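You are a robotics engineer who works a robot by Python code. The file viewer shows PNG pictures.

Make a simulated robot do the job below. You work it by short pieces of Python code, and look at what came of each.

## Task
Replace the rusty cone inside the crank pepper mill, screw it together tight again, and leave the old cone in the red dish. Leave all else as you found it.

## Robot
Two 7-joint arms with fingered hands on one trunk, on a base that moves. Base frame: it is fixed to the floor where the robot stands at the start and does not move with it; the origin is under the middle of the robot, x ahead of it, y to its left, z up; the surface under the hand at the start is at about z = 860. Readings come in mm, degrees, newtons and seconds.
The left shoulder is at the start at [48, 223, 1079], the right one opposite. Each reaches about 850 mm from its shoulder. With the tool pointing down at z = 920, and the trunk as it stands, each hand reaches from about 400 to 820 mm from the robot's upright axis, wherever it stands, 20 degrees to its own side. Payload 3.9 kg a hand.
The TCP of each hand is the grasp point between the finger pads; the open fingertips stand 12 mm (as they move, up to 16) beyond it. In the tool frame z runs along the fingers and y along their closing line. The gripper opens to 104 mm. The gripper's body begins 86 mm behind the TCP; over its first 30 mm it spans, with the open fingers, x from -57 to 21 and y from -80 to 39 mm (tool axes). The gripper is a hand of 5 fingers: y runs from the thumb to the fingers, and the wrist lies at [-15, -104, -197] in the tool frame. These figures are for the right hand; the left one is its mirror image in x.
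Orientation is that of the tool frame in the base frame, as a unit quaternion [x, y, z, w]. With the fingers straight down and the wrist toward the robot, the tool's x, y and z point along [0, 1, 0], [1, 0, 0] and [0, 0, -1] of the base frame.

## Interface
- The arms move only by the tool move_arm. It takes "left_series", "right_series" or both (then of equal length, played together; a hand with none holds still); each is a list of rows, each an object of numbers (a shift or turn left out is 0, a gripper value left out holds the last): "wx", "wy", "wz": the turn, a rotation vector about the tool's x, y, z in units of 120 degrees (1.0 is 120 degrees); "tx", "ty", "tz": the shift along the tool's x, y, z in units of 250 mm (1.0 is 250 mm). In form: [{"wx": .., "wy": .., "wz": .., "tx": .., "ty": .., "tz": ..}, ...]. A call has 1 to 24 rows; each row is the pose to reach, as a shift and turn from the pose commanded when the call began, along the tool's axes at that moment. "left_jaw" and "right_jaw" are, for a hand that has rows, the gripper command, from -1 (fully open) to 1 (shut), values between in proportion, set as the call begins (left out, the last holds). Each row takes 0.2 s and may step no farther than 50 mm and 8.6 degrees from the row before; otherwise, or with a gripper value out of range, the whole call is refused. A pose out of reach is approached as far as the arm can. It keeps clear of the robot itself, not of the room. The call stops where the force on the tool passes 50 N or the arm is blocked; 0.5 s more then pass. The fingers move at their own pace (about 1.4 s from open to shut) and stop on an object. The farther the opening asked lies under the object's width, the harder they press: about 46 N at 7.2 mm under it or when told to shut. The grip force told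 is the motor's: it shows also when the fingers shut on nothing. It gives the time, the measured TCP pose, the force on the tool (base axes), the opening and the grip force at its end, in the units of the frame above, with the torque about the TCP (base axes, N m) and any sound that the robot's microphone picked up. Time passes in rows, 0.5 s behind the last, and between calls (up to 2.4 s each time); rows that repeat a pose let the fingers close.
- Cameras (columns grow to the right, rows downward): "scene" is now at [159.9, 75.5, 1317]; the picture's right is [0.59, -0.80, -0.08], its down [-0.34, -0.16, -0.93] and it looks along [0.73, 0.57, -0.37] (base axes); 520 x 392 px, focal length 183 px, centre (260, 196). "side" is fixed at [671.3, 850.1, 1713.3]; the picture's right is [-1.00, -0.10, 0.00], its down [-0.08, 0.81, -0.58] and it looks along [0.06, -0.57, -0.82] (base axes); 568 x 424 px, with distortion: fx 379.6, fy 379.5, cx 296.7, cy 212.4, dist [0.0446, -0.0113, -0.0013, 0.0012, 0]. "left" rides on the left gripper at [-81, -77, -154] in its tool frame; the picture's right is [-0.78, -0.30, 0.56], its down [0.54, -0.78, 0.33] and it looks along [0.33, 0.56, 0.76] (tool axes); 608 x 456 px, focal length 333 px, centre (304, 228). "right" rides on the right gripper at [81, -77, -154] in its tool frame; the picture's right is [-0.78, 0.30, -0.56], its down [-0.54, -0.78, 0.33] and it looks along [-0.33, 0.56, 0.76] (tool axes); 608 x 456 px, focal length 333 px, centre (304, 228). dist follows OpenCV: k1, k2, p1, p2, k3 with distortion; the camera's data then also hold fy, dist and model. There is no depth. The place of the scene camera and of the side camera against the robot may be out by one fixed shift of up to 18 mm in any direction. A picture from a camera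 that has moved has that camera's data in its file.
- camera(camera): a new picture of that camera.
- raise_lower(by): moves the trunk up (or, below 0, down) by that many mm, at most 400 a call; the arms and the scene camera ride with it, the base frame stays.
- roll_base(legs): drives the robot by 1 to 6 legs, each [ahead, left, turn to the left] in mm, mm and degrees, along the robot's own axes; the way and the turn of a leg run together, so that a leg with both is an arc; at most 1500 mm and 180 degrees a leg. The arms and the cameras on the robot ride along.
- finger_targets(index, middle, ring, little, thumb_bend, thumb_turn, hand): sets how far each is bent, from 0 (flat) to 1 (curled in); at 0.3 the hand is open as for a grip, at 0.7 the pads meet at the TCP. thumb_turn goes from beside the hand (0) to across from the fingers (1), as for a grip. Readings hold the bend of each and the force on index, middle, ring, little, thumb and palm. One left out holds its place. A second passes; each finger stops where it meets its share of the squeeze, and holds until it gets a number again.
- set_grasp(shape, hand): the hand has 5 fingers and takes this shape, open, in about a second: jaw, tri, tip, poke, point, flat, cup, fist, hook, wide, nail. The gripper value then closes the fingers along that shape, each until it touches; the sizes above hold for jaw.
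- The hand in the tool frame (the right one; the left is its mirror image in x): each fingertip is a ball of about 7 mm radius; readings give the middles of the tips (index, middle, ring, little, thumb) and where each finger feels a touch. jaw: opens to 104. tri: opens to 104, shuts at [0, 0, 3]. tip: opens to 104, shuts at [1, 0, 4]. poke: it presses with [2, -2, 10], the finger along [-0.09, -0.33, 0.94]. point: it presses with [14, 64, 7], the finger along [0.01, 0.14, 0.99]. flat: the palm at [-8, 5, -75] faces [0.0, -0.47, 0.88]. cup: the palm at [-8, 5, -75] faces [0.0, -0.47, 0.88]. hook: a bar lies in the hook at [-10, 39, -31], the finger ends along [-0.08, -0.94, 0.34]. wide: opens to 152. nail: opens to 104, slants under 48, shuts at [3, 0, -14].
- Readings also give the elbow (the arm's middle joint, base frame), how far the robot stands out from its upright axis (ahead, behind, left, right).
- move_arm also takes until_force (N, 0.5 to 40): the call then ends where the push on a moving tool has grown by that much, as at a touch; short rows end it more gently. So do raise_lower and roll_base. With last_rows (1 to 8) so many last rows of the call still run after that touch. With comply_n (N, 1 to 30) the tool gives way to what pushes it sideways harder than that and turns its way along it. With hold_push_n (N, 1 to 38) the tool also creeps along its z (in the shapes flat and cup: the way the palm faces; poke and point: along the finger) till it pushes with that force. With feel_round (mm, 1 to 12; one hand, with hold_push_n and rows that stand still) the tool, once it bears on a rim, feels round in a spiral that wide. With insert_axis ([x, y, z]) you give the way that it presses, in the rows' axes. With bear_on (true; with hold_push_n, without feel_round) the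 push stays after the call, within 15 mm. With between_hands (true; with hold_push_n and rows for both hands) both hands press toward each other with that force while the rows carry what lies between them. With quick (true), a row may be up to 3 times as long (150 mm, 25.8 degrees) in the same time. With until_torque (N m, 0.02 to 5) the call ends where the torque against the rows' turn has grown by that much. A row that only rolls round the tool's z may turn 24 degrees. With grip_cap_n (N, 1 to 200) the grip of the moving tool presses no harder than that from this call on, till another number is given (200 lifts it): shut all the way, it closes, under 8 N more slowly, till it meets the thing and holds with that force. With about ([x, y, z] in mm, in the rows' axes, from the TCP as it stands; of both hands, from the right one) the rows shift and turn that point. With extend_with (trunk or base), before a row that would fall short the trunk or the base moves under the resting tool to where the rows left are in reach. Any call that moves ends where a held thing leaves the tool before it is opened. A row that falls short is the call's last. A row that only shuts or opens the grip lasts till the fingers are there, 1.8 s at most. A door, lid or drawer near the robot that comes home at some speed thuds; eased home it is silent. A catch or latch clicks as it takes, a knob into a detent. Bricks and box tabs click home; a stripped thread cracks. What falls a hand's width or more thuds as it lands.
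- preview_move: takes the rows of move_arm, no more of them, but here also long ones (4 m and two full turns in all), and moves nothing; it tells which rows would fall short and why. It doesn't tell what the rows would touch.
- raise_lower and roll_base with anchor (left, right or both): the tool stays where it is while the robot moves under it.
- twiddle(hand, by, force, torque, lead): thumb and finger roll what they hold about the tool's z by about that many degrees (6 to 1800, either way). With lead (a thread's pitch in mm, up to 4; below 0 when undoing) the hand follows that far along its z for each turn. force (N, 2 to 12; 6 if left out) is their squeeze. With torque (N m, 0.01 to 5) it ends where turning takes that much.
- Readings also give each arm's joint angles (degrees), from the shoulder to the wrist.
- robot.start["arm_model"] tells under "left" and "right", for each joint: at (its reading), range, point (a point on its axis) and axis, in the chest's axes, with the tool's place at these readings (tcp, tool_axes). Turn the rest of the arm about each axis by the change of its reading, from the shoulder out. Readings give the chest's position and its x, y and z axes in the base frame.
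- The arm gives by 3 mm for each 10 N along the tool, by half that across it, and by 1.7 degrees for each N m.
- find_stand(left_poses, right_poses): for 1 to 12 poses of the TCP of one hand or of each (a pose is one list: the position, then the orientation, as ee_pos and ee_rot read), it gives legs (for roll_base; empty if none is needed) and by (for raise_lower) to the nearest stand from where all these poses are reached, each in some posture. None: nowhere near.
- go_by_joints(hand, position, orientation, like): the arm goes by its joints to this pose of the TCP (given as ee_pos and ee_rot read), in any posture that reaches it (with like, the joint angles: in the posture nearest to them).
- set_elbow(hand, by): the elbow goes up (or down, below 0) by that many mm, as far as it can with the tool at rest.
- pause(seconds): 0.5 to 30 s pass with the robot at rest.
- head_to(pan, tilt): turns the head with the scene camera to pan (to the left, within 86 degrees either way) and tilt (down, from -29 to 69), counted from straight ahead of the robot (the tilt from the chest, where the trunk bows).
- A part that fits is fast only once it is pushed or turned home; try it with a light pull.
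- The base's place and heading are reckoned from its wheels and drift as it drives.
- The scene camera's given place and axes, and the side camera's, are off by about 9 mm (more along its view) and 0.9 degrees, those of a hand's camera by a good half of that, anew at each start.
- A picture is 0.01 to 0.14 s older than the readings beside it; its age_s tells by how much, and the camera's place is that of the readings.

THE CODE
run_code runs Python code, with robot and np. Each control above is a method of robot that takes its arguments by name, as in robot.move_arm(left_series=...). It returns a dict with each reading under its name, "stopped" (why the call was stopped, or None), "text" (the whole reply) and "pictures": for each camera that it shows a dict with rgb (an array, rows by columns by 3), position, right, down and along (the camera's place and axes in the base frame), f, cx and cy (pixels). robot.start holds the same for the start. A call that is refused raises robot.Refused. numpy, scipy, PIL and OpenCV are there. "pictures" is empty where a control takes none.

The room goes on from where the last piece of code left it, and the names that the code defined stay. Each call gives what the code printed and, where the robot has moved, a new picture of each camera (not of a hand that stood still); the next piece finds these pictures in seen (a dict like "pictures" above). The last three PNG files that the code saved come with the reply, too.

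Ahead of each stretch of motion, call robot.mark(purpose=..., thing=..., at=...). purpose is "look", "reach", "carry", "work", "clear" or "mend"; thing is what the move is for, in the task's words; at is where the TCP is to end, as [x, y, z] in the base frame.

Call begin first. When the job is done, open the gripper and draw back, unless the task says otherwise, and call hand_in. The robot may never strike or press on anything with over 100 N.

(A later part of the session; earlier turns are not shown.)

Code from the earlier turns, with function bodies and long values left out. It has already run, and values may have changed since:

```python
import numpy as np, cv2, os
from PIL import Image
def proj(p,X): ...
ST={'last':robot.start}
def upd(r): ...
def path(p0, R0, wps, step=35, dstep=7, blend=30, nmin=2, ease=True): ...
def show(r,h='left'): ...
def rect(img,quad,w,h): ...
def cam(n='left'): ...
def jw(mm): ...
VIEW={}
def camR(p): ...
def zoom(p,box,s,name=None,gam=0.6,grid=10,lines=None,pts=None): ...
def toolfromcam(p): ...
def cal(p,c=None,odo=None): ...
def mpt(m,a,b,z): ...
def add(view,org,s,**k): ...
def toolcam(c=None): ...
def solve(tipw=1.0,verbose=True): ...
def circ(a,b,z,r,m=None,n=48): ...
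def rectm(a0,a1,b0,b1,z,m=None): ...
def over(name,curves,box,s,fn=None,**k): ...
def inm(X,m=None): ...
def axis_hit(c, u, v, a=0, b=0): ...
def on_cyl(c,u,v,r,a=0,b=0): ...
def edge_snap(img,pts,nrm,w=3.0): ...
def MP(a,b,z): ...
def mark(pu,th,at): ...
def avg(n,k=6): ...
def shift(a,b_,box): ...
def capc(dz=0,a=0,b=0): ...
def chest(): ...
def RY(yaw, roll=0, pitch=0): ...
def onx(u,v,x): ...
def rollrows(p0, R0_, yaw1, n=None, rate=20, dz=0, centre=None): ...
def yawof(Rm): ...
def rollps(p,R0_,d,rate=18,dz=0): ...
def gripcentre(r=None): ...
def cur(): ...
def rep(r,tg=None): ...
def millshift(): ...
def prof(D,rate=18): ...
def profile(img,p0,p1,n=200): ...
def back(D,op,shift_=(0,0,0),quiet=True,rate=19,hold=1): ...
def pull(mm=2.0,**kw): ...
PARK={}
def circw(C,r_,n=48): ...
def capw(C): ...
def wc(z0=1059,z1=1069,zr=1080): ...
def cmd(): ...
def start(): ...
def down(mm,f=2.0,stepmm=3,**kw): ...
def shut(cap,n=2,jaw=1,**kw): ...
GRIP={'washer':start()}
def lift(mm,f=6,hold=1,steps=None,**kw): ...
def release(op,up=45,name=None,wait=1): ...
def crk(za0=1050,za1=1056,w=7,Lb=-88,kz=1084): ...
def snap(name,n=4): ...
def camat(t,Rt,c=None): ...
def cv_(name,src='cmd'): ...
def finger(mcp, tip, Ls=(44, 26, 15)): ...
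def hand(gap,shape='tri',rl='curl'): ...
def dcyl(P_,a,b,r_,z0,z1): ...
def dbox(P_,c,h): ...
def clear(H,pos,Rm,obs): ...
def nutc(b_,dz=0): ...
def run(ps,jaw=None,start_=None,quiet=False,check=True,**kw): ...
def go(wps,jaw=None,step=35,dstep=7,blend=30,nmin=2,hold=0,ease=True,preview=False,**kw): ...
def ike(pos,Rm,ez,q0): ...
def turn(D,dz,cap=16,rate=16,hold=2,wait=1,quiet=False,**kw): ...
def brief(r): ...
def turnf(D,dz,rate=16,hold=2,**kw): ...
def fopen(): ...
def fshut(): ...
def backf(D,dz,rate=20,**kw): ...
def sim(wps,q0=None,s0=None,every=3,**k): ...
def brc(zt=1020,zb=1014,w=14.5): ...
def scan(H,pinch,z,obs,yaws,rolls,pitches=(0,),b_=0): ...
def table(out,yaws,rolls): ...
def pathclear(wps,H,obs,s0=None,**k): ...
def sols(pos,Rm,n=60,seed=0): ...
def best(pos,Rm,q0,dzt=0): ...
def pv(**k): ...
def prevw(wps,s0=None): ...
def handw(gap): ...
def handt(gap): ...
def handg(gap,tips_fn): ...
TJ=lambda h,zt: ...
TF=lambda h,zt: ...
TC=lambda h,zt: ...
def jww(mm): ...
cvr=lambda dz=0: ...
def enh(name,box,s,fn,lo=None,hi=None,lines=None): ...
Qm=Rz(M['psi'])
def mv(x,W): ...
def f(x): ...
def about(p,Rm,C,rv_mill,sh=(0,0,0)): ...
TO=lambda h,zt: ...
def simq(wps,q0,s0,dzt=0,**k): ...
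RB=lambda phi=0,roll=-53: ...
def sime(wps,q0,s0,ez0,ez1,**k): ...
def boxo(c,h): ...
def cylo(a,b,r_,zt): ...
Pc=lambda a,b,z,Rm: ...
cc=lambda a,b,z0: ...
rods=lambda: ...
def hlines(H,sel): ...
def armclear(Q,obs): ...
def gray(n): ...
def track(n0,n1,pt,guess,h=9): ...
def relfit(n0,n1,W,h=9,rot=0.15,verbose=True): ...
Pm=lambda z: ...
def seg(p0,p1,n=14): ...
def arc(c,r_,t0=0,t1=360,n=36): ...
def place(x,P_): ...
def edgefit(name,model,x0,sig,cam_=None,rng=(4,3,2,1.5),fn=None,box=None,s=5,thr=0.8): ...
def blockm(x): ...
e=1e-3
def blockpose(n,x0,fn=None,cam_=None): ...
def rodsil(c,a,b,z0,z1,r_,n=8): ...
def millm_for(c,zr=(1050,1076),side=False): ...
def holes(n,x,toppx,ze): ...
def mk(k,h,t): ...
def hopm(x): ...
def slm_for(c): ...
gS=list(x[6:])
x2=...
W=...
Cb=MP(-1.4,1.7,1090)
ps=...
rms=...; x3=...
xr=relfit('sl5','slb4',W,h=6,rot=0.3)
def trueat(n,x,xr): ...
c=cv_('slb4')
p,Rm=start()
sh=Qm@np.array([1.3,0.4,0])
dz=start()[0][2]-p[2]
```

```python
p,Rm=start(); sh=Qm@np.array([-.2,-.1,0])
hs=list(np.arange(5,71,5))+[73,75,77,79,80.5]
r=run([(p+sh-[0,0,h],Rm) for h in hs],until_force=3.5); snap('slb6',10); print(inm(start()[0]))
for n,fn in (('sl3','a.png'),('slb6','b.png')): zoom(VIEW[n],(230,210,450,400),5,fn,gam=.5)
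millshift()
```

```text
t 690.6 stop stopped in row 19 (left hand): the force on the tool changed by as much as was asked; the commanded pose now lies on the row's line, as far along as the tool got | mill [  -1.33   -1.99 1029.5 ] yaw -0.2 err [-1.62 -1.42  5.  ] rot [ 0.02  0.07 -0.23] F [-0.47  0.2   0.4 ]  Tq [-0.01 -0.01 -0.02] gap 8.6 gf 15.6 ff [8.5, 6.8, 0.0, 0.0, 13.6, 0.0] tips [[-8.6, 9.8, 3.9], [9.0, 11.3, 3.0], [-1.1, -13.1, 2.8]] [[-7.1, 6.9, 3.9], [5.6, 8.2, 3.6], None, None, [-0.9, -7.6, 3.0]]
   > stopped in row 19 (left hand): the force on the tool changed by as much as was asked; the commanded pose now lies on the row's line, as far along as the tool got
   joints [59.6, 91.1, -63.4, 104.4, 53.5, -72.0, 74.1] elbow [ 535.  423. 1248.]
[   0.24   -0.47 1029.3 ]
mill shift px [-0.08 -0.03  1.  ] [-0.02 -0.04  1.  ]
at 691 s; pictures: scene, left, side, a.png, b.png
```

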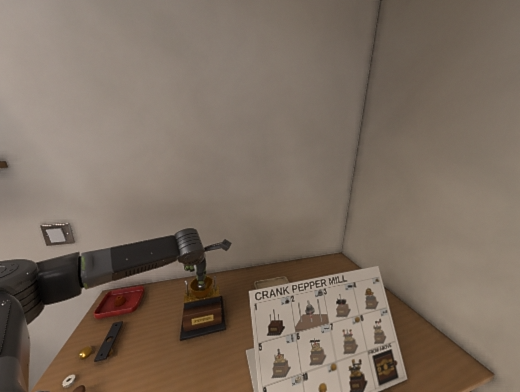

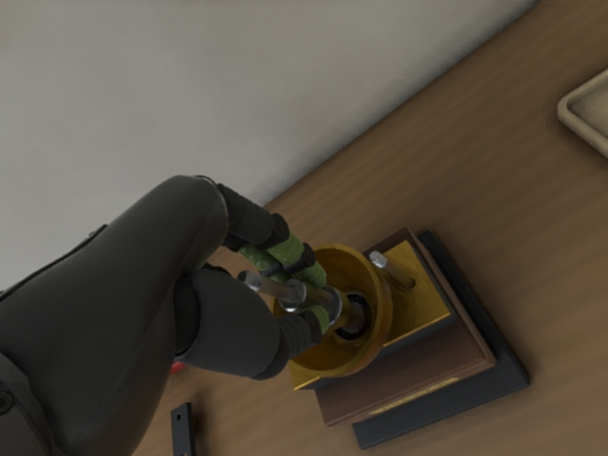

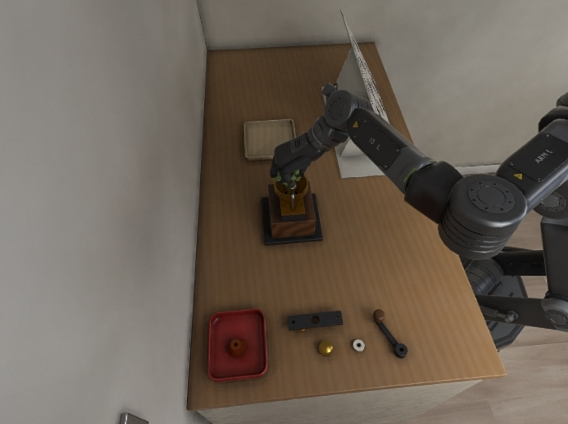

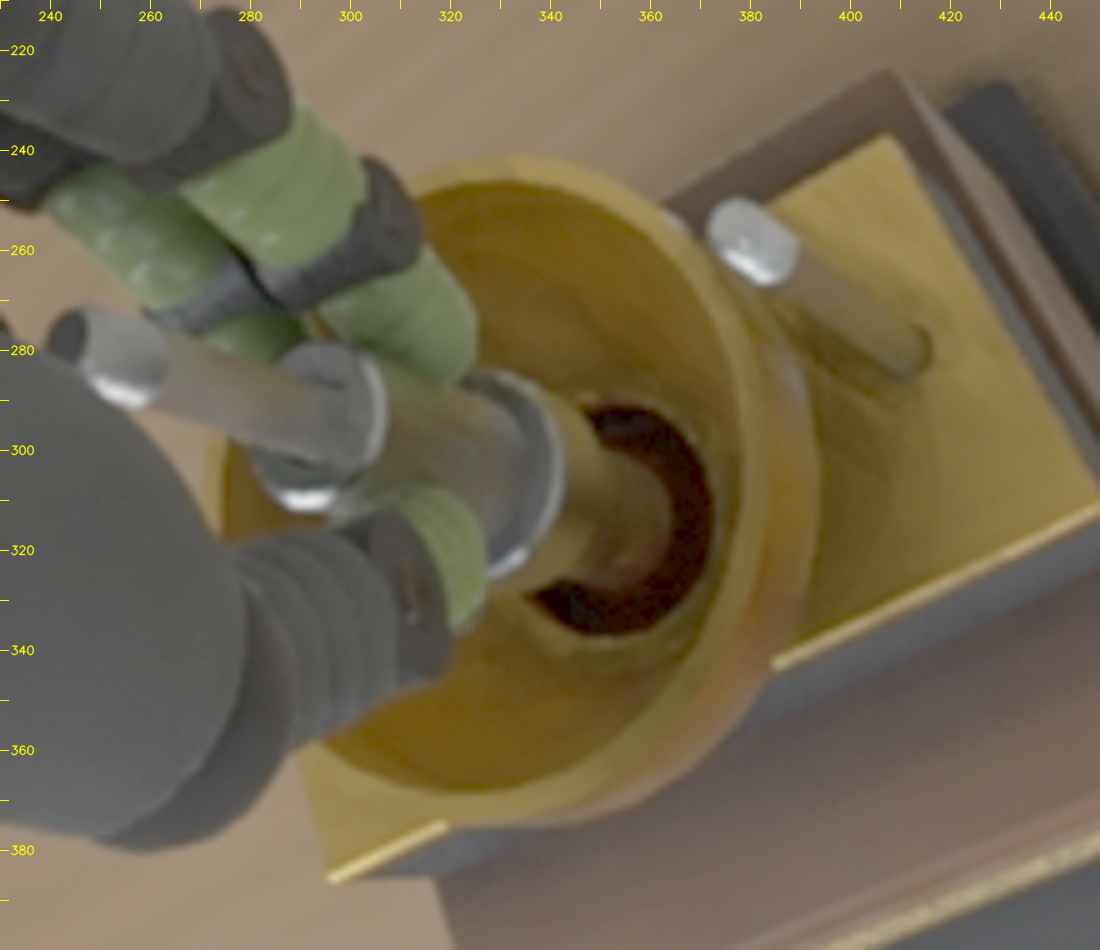

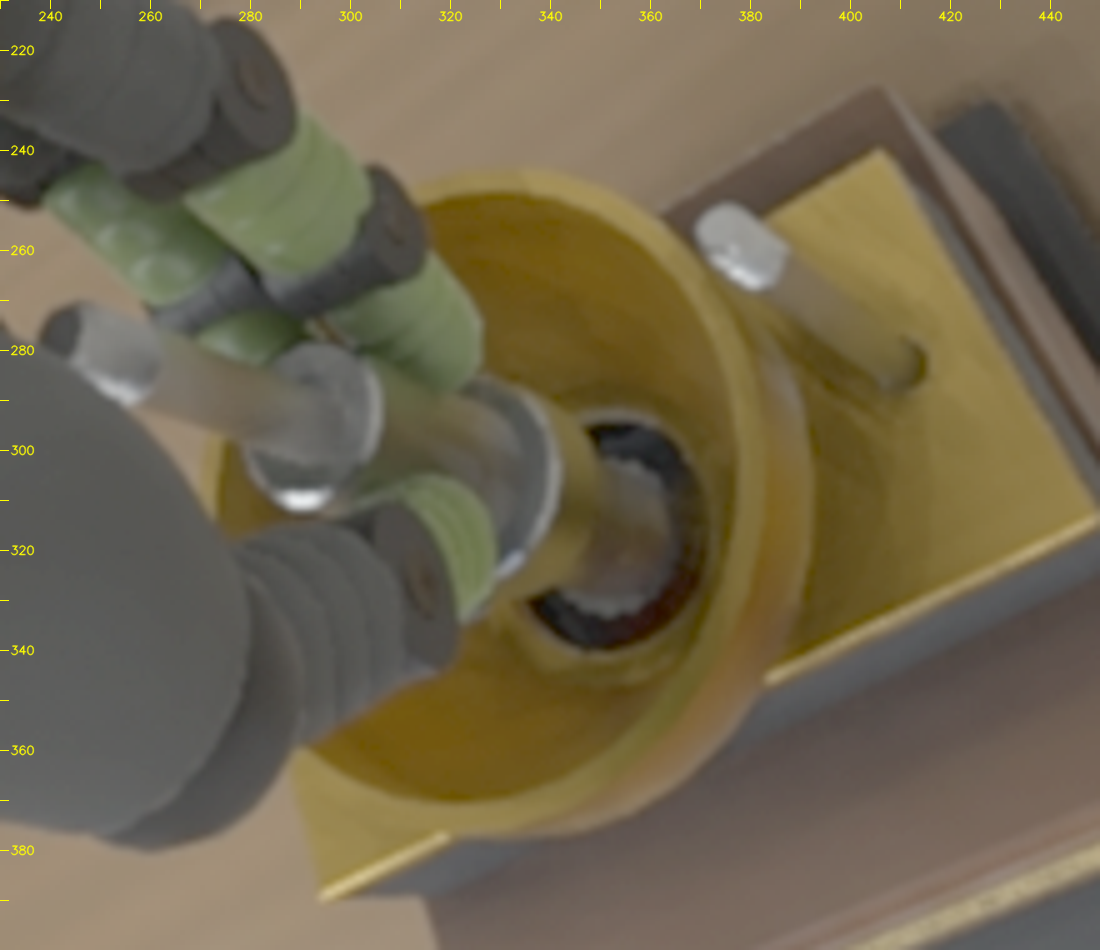

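```python
for n in ('br1','br2','br3','br4','br5','br6','br7','br8','br_down','br_parked'):
    v=VIEW[n]; print(n,inm(v['cmd'][0]).round(1),round(yawof(v['cmd'][1]),1),v['gap'],v['tips'][[0,1,4]].tolist())
ims=[zoom(VIEW[n],(220,170,460,400),2.5,gam=.5) for n in ('br5','br6','br7','br8','br_down','br_parked')]
Image.fromarray(np.vstack([np.hstack(ims[:3]),np.hstack(ims[3:])])).save('a.png')
pB,RBr=PARK['bridge']; p,Rm=start()
wps=[(p+[0,0,85],RY(0)),(MP(0,110,1100),RY(25)),(MP(-22,270,1000),RY(80)),(pB+[0,0,60],RBr),(pB+[0,0,28],RBr)]
Q=simq(wps+[(pB,RBr)],ST['last']['left_joint angles'],start(),blend=[15,50,30,10,5]); print(Q[::3].round(0).astype(int),Q[-1].round(0))
```

```text
br1 [   0.1   -0.  1071.7] 0.0 46.2 [[-7.8, 29.8, 4.7], [8.1, 30.5, 4.2], [0.3, -31.1, 3.0]]
br2 [   0.3   -0.  1022.7] -0.0 42.0 [[-8.5, 27.9, 2.9], [8.5, 28.1, 4.1], [0.3, -29.3, 2.8]]
br3 [   0.3    0.  1021.7] 0.0 24.9 [[-8.4, 19.7, 3.8], [9.5, 19.3, 4.7], [0.2, -20.9, 2.8]]
br4 [   0.3   -0.1 1026.7] -0.0 18.1 [[-8.8, 13.9, 2.7], [8.7, 16.6, 3.0], [-0.4, -13.8, 2.1]]
br5 [   0.3    0.  1017.7] -0.0 23.5 [[-8.6, 19.2, 4.0], [9.3, 19.0, 3.8], [-0.4, -19.9, 3.1]]
br6 [   0.3    0.  1020.7] -0.0 23.3 [[-8.6, 19.2, 4.0], [9.3, 19.0, 3.8], [-0.4, -19.9, 3.1]]
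br7 [   0.3    0.  1099.7] -0.0 23.3 [[-8.6, 19.2, 4.0], [7.9, 19.1, 3.7], [-0.8, -19.9, 2.9]]
br8 [-25.  286.4 900.7] 90.0 23.3 [[-8.6, 19.2, 4.0], [7.9, 19.1, 3.7], [-2.0, -21.0, 3.2]]
br_down [-25.  286.4 879.7] 90.0 23.3 [[-8.6, 19.2, 4.0], [7.9, 19.1, 3.7], [-1.3, -20.2, 2.9]]
br_parked [-24.9 286.5 924.7] 90.0 41.2 [[-9.0, 27.4, 4.3], [7.6, 27.9, 4.4], [-0.1, -29.4, 2.7]]
[[  61   91  -62  104   55  -74   72    0  536  422 1248  680  156 1240]
 [  67   92  -56  103   58  -87   68    0  533  426 1254  681  167 1309]
 [  65  100  -61  104   59  -89   83    0  504  460 1273  683  216 1292]
 [  63  104  -66  102   59  -92   99    0  493  470 1281  693  243 1261]
 [  61  105  -72   97   62  -93  113    0  489  474 1284  711  276 1226]
 [  59  103  -80   88   67  -91  127    0  496  468 1278  735  313 1176]
 [  54   95  -89   79   71  -80  136    0  521  442 1253  744  321 1087]] [  53.   94.  -90.   78.   71.  -79.  136.    0.  524.  438. 1249.  744.
  321. 1077.]
at 691 s; pictures: scene, side, a.png
```

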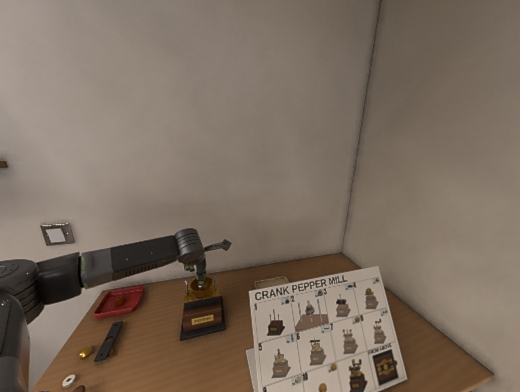

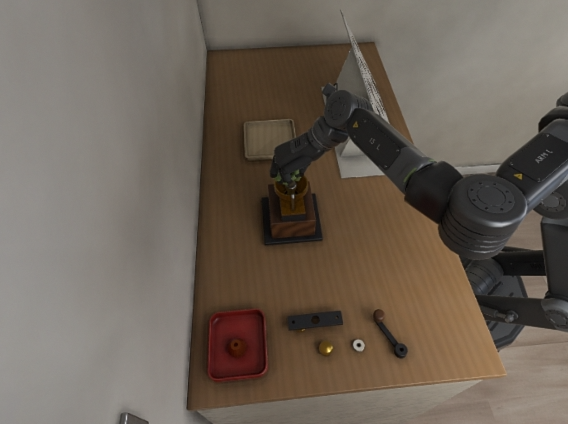

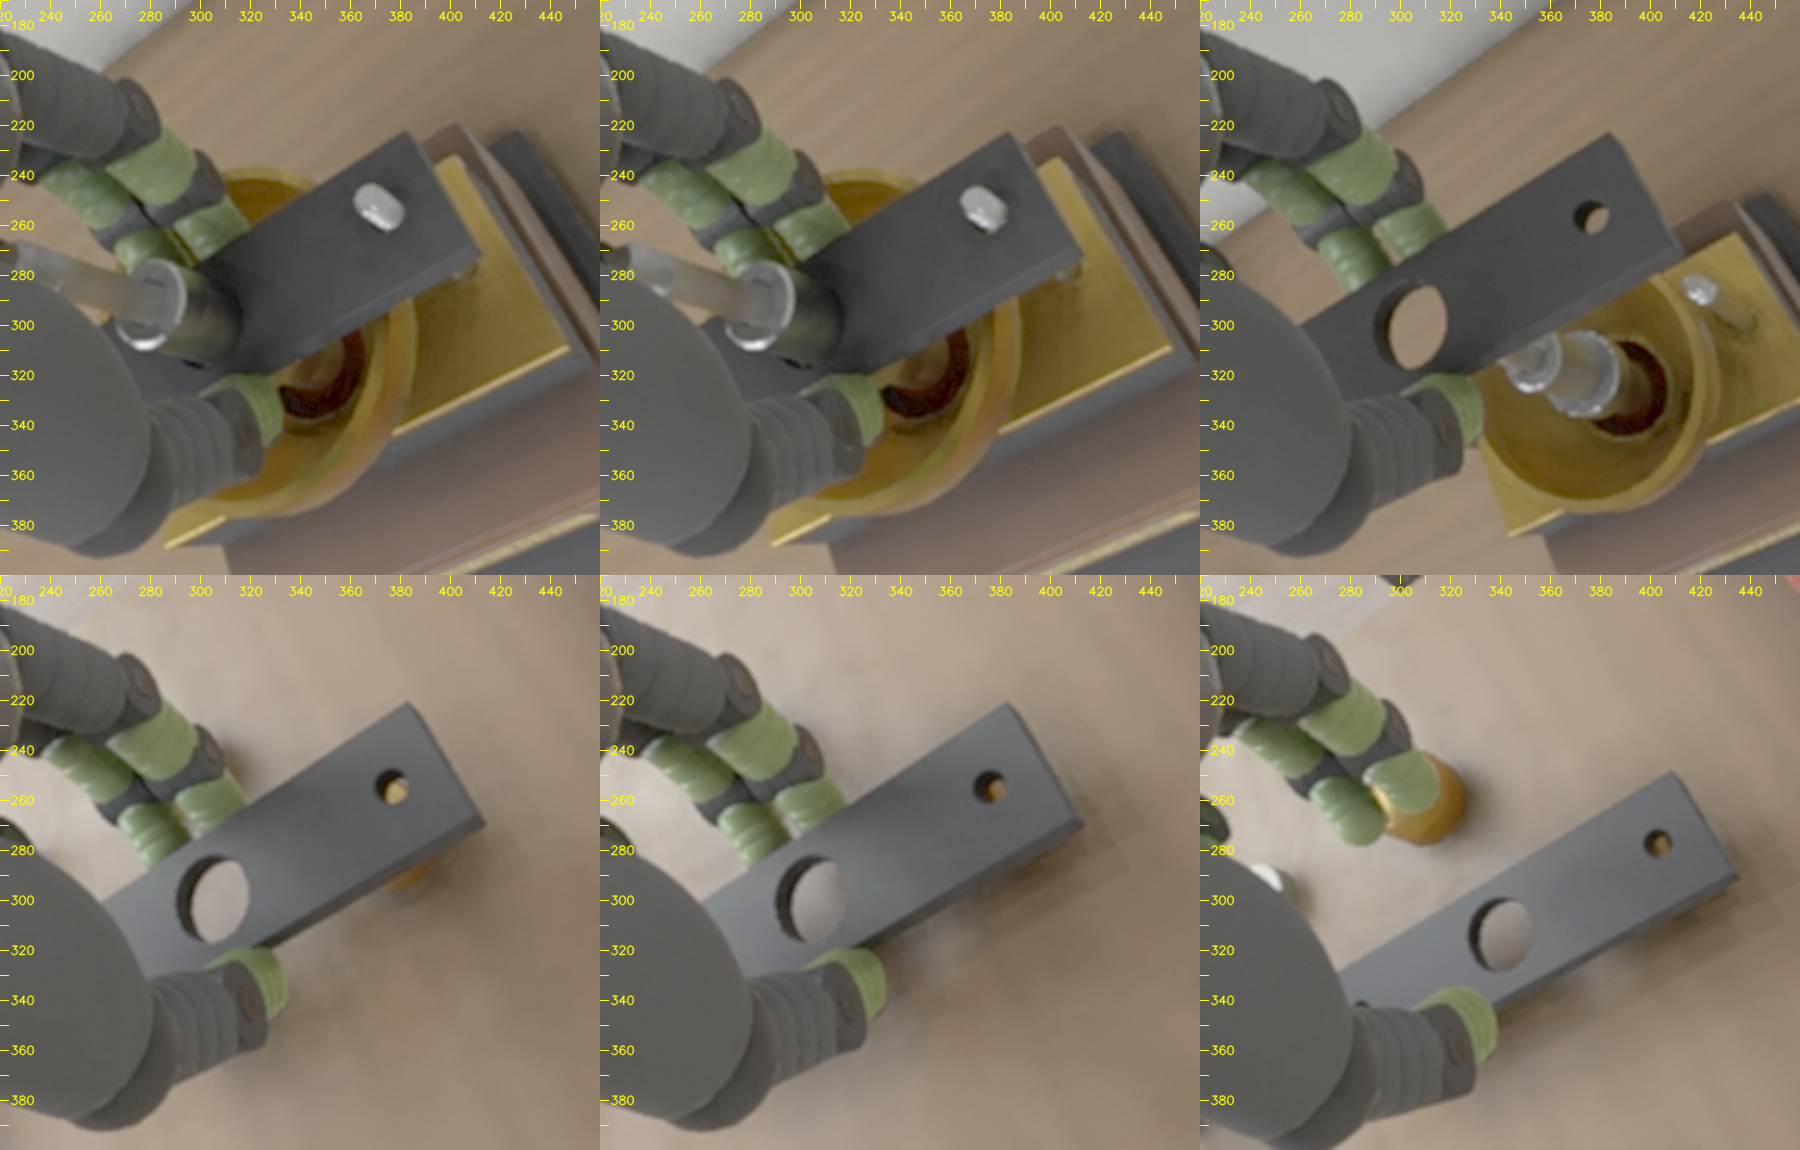

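```python
p,Rm=start(); mark('clear','sleeve of the pepper mill',p+[0,0,80])
r=run([(p,Rm)]*2+[(p+[0,0,h],RY(0) if h>30 else Rm) for h in (4,15,36,60,76,80)],jaw=jw(41),quiet=True); snap('slb7',6)
mark('reach','bridge of the pepper mill',pB)
wps=[(MP(0,110,1100),RY(28)),(MP(-22,270,1000),RY(80)),(pB+[0,0,62],RBr),(pB+[0,0,30],RBr)]
r=go(wps,blend=[50,30,10],step=34,dstep=7.5,hold=2); snap('brb1',8)
def brm(x):
    w,l,h,rc,rs=x[6:11]
    return [seg((w,-l+2,0),(w,-20,0)),seg((-w+2,-l,-h),(w-2,-l,-h),8),seg((-w,-l+2,-h),(-w,-14,-h)),arc((0,0,0),rc,-60,150,20),arc((0,0,0),rc,170,280,12),arc((0,-47.9,0),rs,n=20)]
x,sd,rms=edgefit('br_down',brm,[-25,286.4,880,0,0,90,14.5,60,6,10,3.7],[2,2,.5,e,e,2,1,1,1,1,.5],fn='a.png',box=(250,200,430,340),s=6); print(x.round(2),sd.round(2),rms); gBr=list(x[6:]); xbr0=x
x,sd,rms=edgefit('brb1',brm,list(xbr0[:6])+gBr,[2,2,.5,e,e,2]+[e]*5,fn='b.png',box=(270,220,450,360),s=6); print(x[:6].round(2),sd[:6].round(2),rms); xbr1=x
```

```text
t 698.1 stop None | mill [-23.48 286.07 909.58] yaw 89.9 err [ 1.48 -0.32 -0.12] rot [ 0.2   0.08 -0.11] F [-0.77 -0.24 -0.9 ] Fm [ 0.06 -0.35 -0.16] Tq [-0.01 -0.03  0.01] gap 40.9 gf 0.1 ff [0.0, 0.0, 0.0, 0.1, 0.0, 0.1] tips [[-8.0, 27.2, 3.2], [9.2, 26.7, 4.0], [-0.1, -29.2, 2.8]] 
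   joints [51.6, 97.7, -83.9, 81.3, 70.7, -83.2, 134.4] elbow [ 517.  447. 1259.]
[-24.16 286.18 880.9   -0.    -0.    91.04  14.63  59.67   8.3    9.71
   3.42] [0.1  0.13 0.27 0.   0.   0.08 0.07 0.1  0.29 0.05 0.04] 0.10503240823664939
[-27.12 286.16 880.11  -0.    -0.    90.9 ] [0.1  0.23 0.53 0.   0.   0.12] 0.1885192186250217
at 698 s; pictures: scene, left, side, a.png, b.png
```

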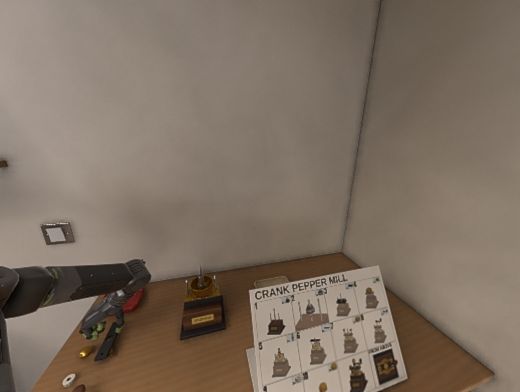

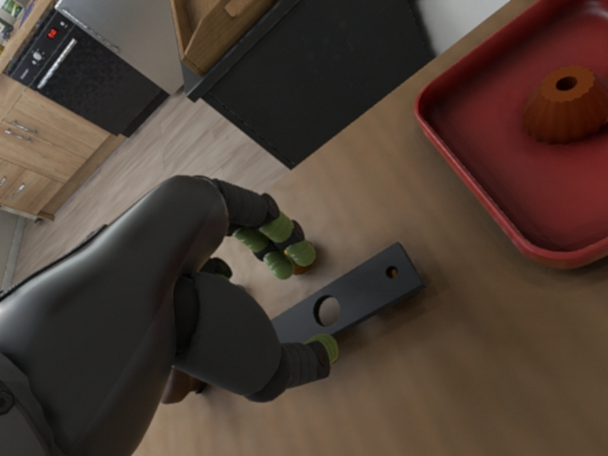

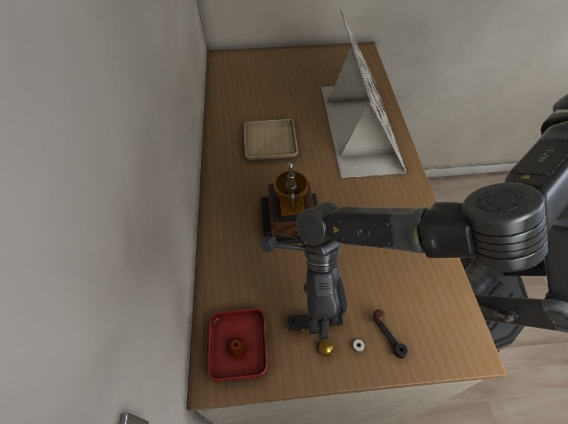

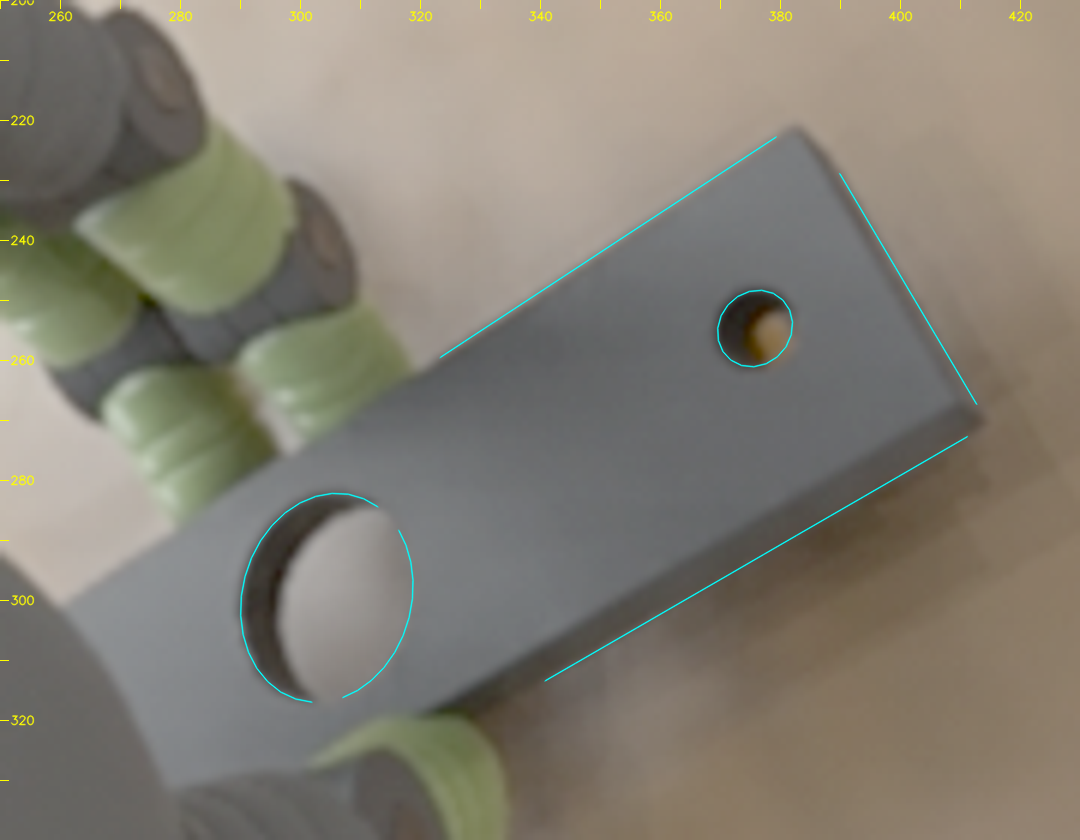

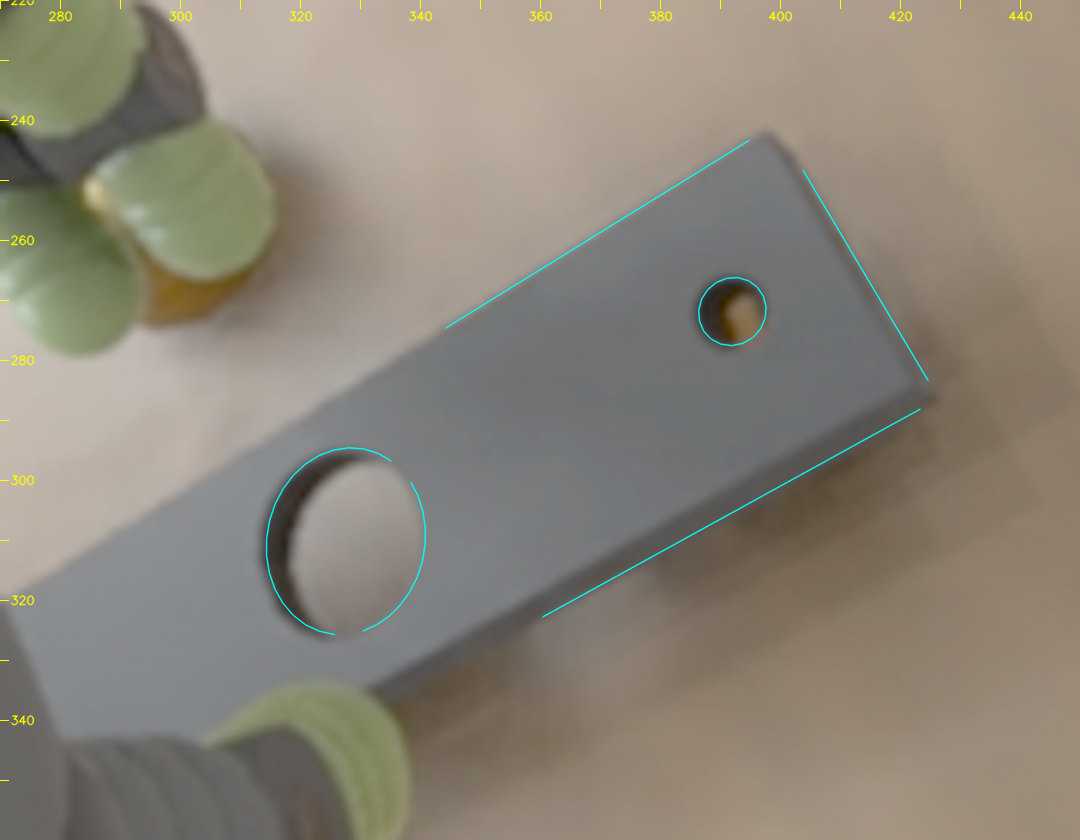

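```python
p,Rm=start(); tg=pB+Qm@np.array([-2,0,-.3])
r=run([(p+(tg-p)*f_,RBr) for f_ in (.16,.32,.48,.64,.8,.93,1,1)],until_force=2.5,jaw=jw(38))
snap('brb2',8)
x,sd,rms=edgefit('brb2',brm,[-26.5,286.2,880.9,0,0,91]+gBr,[2,2,2,e,e,2]+[e]*5,fn='b.png',box=(250,200,430,360),s=6); print(x[:6].round(2),sd[:6].round(2),rms)
print('in hand now',(x[:3]-inm(start()[0])).round(2),'before',(xbr0[:3]-inm(pB)).round(2))
```

```text
t 699.8 stop None | mill [-27.97 285.95 879.12] yaw 89.9 err [-1.02 -0.44 -0.28] rot [ 0.13  0.09 -0.09] F [ 0.29 -0.57  0.1 ]  Tq [ 0.02 -0.    0.01] gap 38.7 gf 0.0 ff [0.0, 0.1, 0.0, 0.1, 0.1, 0.0] tips [[-7.5, 25.8, 3.8], [9.1, 26.2, 3.7], [0.3, -27.3, 2.7]] 
   joints [49.4, 95.3, -86.5, 79.8, 71.2, -79.0, 136.8] elbow [ 523.  441. 1250.]
[-24.96 285.7  881.71  -0.    -0.    90.93] [0.06 0.08 0.15 0.   0.   0.06] 0.10151075493867559
in hand now [ 1.99 -0.65  3.01] before [ 0.79 -0.2   1.2 ]
at 700 s; pictures: scene, left, side, b.png
```

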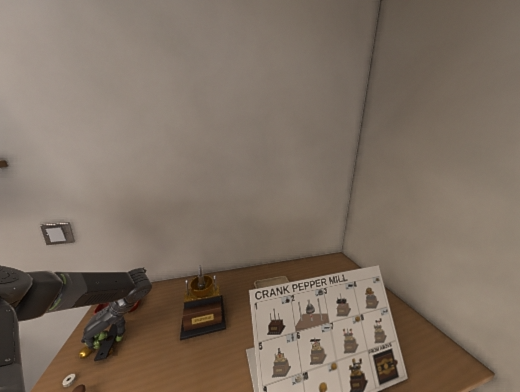

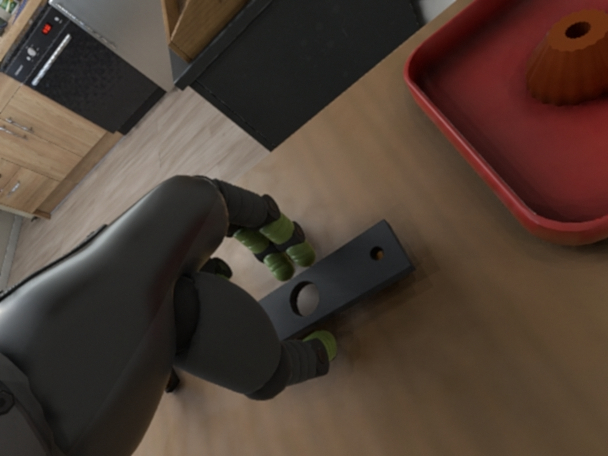

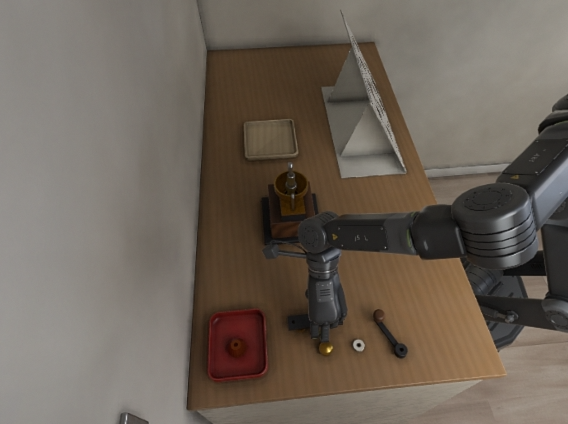

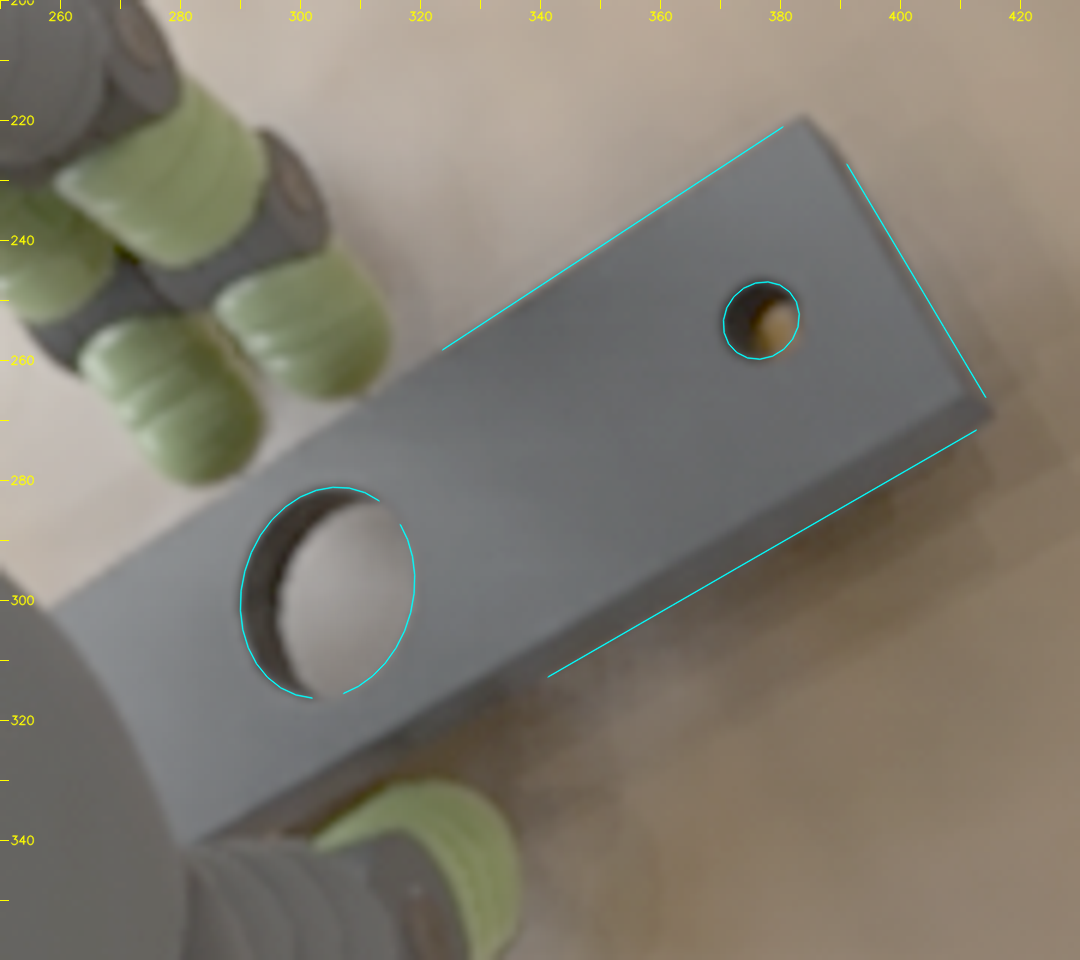

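```python
p,Rm=start(); p2=p+Qm@np.array([1.2,-.3,1.4])
r=run([(p2,Rm)]*5,jaw=1,grip_cap_n=20); snap('brb3',8)
x,sd,rms=edgefit('brb3',brm,[-25,286,881,0,0,91]+gBr,[2,2,2,2,2,2]+[e]*5,rng=(3,2,1.5)); print('in hand',(x[:3]-inm(start()[0])).round(2),x[3:6].round(2))
gB_,GB_=GRIP['bridge']; mark('carry','bridge of the pepper mill',gB_)
p,Rm=start()
wps=[(p+[0,0,80],RBr),(MP(-15,200,1085),RY(50)),(MP(0,50,1112),RY(8)),(gB_+[0,0,92],GB_),(gB_+[0,0,78],GB_)]
r=go(wps,blend=[30,50,20,6],step=32,dstep=7,hold=3); snap('brb4',10)
ims=[zoom(VIEW[n],(260,200,450,390),5,gam=.5) for n in ('br7','brb4')]; Image.fromarray(np.hstack(ims)).save('a.png')
```

```text
t 702.0 stop None | mill [-25.05 286.55 879.93] yaw 89.9 err [ 0.71  0.49 -0.17] rot [ 0.24  0.07 -0.11] F [-0.06 -0.29 -0.9 ] Fm [ 0.06  0.16 -0.13] Tq [ 0.02 -0.04  0.01] gap 22.8 gf 20.2 ff [9.2, 9.2, 0.1, 0.0, 18.4, 0.0] tips [[-8.2, 17.0, 3.8], [8.7, 16.8, 2.9], [0.0, -22.7, 2.5]] [[-9.5, 11.6, 4.0], [8.4, 11.6, 2.2], None, None, [-0.3, -17.1, 3.7]]
   joints [49.5, 95.2, -86.2, 79.4, 71.2, -79.3, 136.4] elbow [ 524.  441. 1250.]
in hand [ 0.36 -0.2   1.47] [-11.6   13.28  91.87]
t 706.5 stop None | mill [  -0.32    0.99 1095.38] yaw -0.2 err [-0.62  0.96 -0.32] rot [ 0.01  0.12 -0.16] F [-1.13 -0.47 -2.5 ] Fm [-0.24 -0.24 -2.01] Tq [-0.01 -0.04 -0.01] gap 22.7 gf 19.8 ff [9.0, 9.2, 0.0, 0.0, 18.3, 0.1] tips [[-8.2, 17.0, 3.8], [8.7, 16.8, 2.9], [0.0, -22.7, 2.5]] [[-9.1, 12.1, 4.6], [9.2, 11.9, 2.5], None, None, [-0.2, -17.7, 3.0]]
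   joints [60.9, 90.0, -51.5, 102.9, 58.4, -83.4, 65.6] elbow [ 537.  419. 1250.]
at 707 s; pictures: scene, left, side, a.png
```

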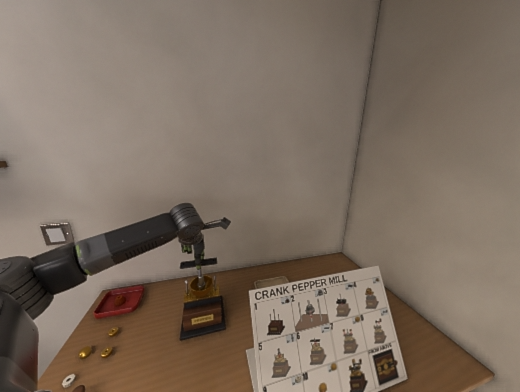

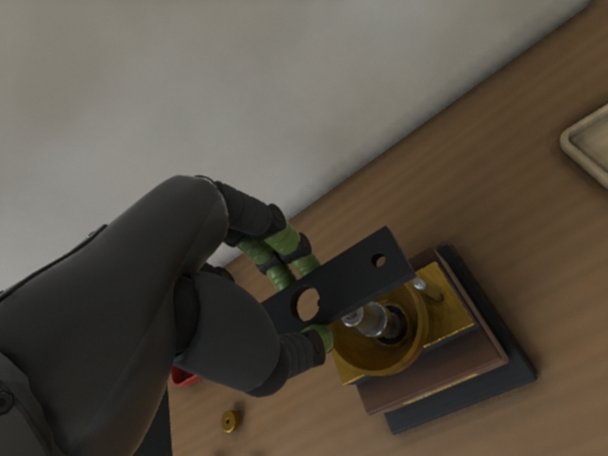

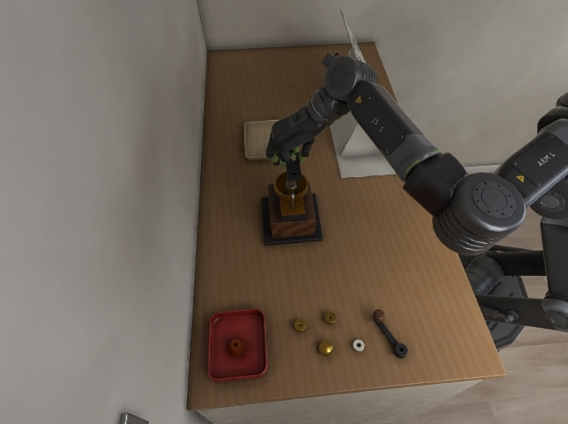

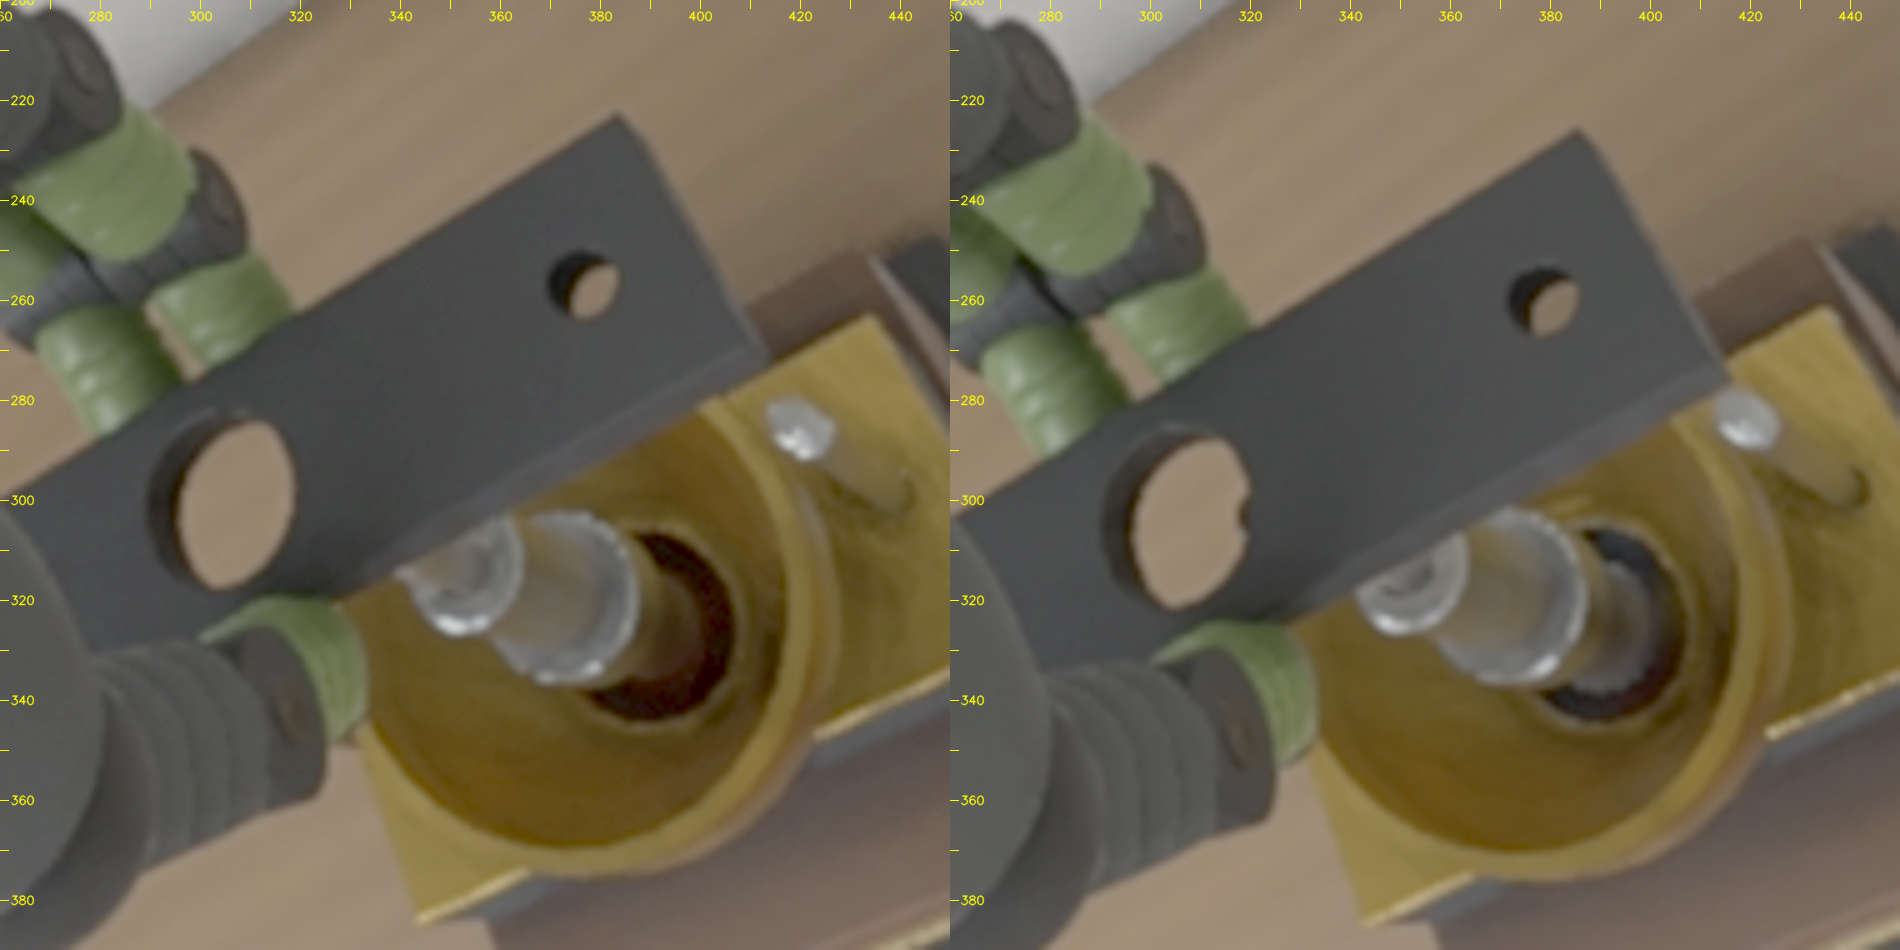

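```python
print(gBr, np.array(W).shape, list(VIEW.keys()))
```

```text
[np.float64(14.62712507321766), np.float64(59.66600373242874), np.float64(8.299515210545053), np.float64(9.713401591034753), np.float64(3.417067992650559)] (10, 3) ['L2', 'cap1', 'L0', 'L1', 'cap2', 'cap3', 'cap4', 'cap5', 'cap6', 'cap7', 'cap8', 'cap9', 'capb0', 'capb1', 'capc0', 'capd0', 'capd1', 'capd2', 'capd3', 'cape0', 'cape1', 'cap_free', 'cap_up', 'cap_pre', 'cap_down', 'cap_parked', 'wash1', 'wash2', 'wash3', 'wash4', 'wash_down', 'wash_parked', 'crank1', 'crank2', 'crank3', 'crank_down', 'crank_parked', 'nutL1', 'nutL2', 'nutL3', 'nutL4', 'nL0', 'nL4', 'nLb0', 'nLb4', 'nLb8', 'nLc', 'nutL_free', 'nutL_up', 'nutL_down', 'nutL_parked', 'nutR1', 'nutR2', 'nutR3', 'nutR4', 'nR0', 'nR4', 'nRb', 'nutR_free', 'nutR_p', 'nutR_up', 'nutR_down', 'nutR_parked', 'br1', 'br2', 'br3', 'br4', 'br5', 'br6', 'br7', 'br8', 'br_down', 'br_parked', 'sl1', 'sl2', 'sl3', 'sl4', 'sl5', 'sl_down', 'sl_parked', 'hop1', 'hop2', 'hop3', 'hop4', 'hop_down', 'hop_parked', 'wide0', 'ring1', 'ring2', 'ring3', 'ring4', 'ring5', 'ring6', 'ring_down', 'ring_parked', 'cone1', 'cone2', 'cone3', 'cone4', 'cone5', 'cone_down', 'cone_left', 'new1', 'new2', 'new3', 'new4', 'new5', 'new6', 'new7', 'new8', 'new9', 'new10', 'ringb1', 'ringb2', 'ringb3', 'ringb4', 'ringb5', 'ringb6', 'ringb7', 'hopb1', 'hopb2', 'hopb3', 'hopb4', 'hopb5', 'hopb6', 'hopb7', 'hopb8', 'slb1', 'slb2', 'slb3', 'slb4', 'slb5', 'slb6', 'slb7', 'brb1', 'brb2', 'brb3', 'brb4']
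at 707 s; pictures: none, as the robot has not moved
```

```python
for n in ['br5','br6','br7','br8','brb4']:
    t,Rr=VIEW[n]['cmd']; print(n,inm(t).round(2),round(yawof(Rr),2))
res={}
for n in ['br5','br6','br7','brb4']:
    t=inm(VIEW[n]['cmd'][0])
    x0=[ (-2 if n=='brb4' else 0),0,t[2]+0.8,0,0,0]+gBr
    x,sd,rms=edgefit(n,brm,x0,[3,3,0.7,1,1,2]+[.01]*5,fn=f'/tmp/{n}.png',box=(180,130,470,340),s=3)
    res[n]=x; print(n,x[:6].round(2),sd[:6].round(2),round(rms,2),'rel tcp',(x[:3]-t).round(2))
xr=relfit('br7','brb4',W)
print(trueat('brb4',res['brb4'],xr))
```

```text
br5 [   0.29    0.03 1017.7 ] -0.0
br6 [   0.29    0.03 1020.7 ] -0.0
br7 [   0.29    0.03 1099.7 ] -0.0
br8 [-24.95 286.38 900.7 ] 90.0
brb4 [   0.35    0.07 1095.7 ] -0.01
br5 [  -0.42   -0.18 1019.78    0.62    0.42    1.02] [0.13 0.13 0.27 0.45 0.51 0.25] 0.3 rel tcp [-0.71 -0.21  2.08]
br6 [  -0.26   -0.2  1022.26    2.11   -1.11    1.19] [0.12 0.1  0.26 0.52 0.59 0.26] 0.28 rel tcp [-0.56 -0.23  1.56]
br7 [  -0.15   -0.37 1100.99    1.     -1.23    0.36] [0.12 0.08 0.2  0.3  0.41 0.16] 0.2 rel tcp [-0.44 -0.4   1.29]
brb4 [  -2.23   -0.32 1096.98    1.68   -1.55    0.62] [0.11 0.08 0.2  0.3  0.43 0.15] 0.2 rel tcp [-2.58 -0.39  1.28]
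ncc [np.float32(0.95), np.float32(0.98), np.float32(0.99), np.float32(1.0), np.float32(1.0), np.float32(0.92), np.float32(0.98), np.float32(0.99), np.float32(0.99), np.float32(0.93)]
res [ 1.1  0.7 -2.1 -3.9  0.4 -0.3  0.   0.3  0.  -0.  -0.2 -0.1 -0.3 -0.2
  0.6  0.6 -0.3  0.2  0.1 -2. ]
offset of true pose vs cmd (relative to br7 ) [ 1.6   1.39 -2.11  0.03  0.26 -0.03] sd [0.3  0.25 0.41 0.06 0.1  0.06]
[  -0.63    1.07 1094.88]
at 707 s; pictures: br6.png, br7.png, brb4.png
```

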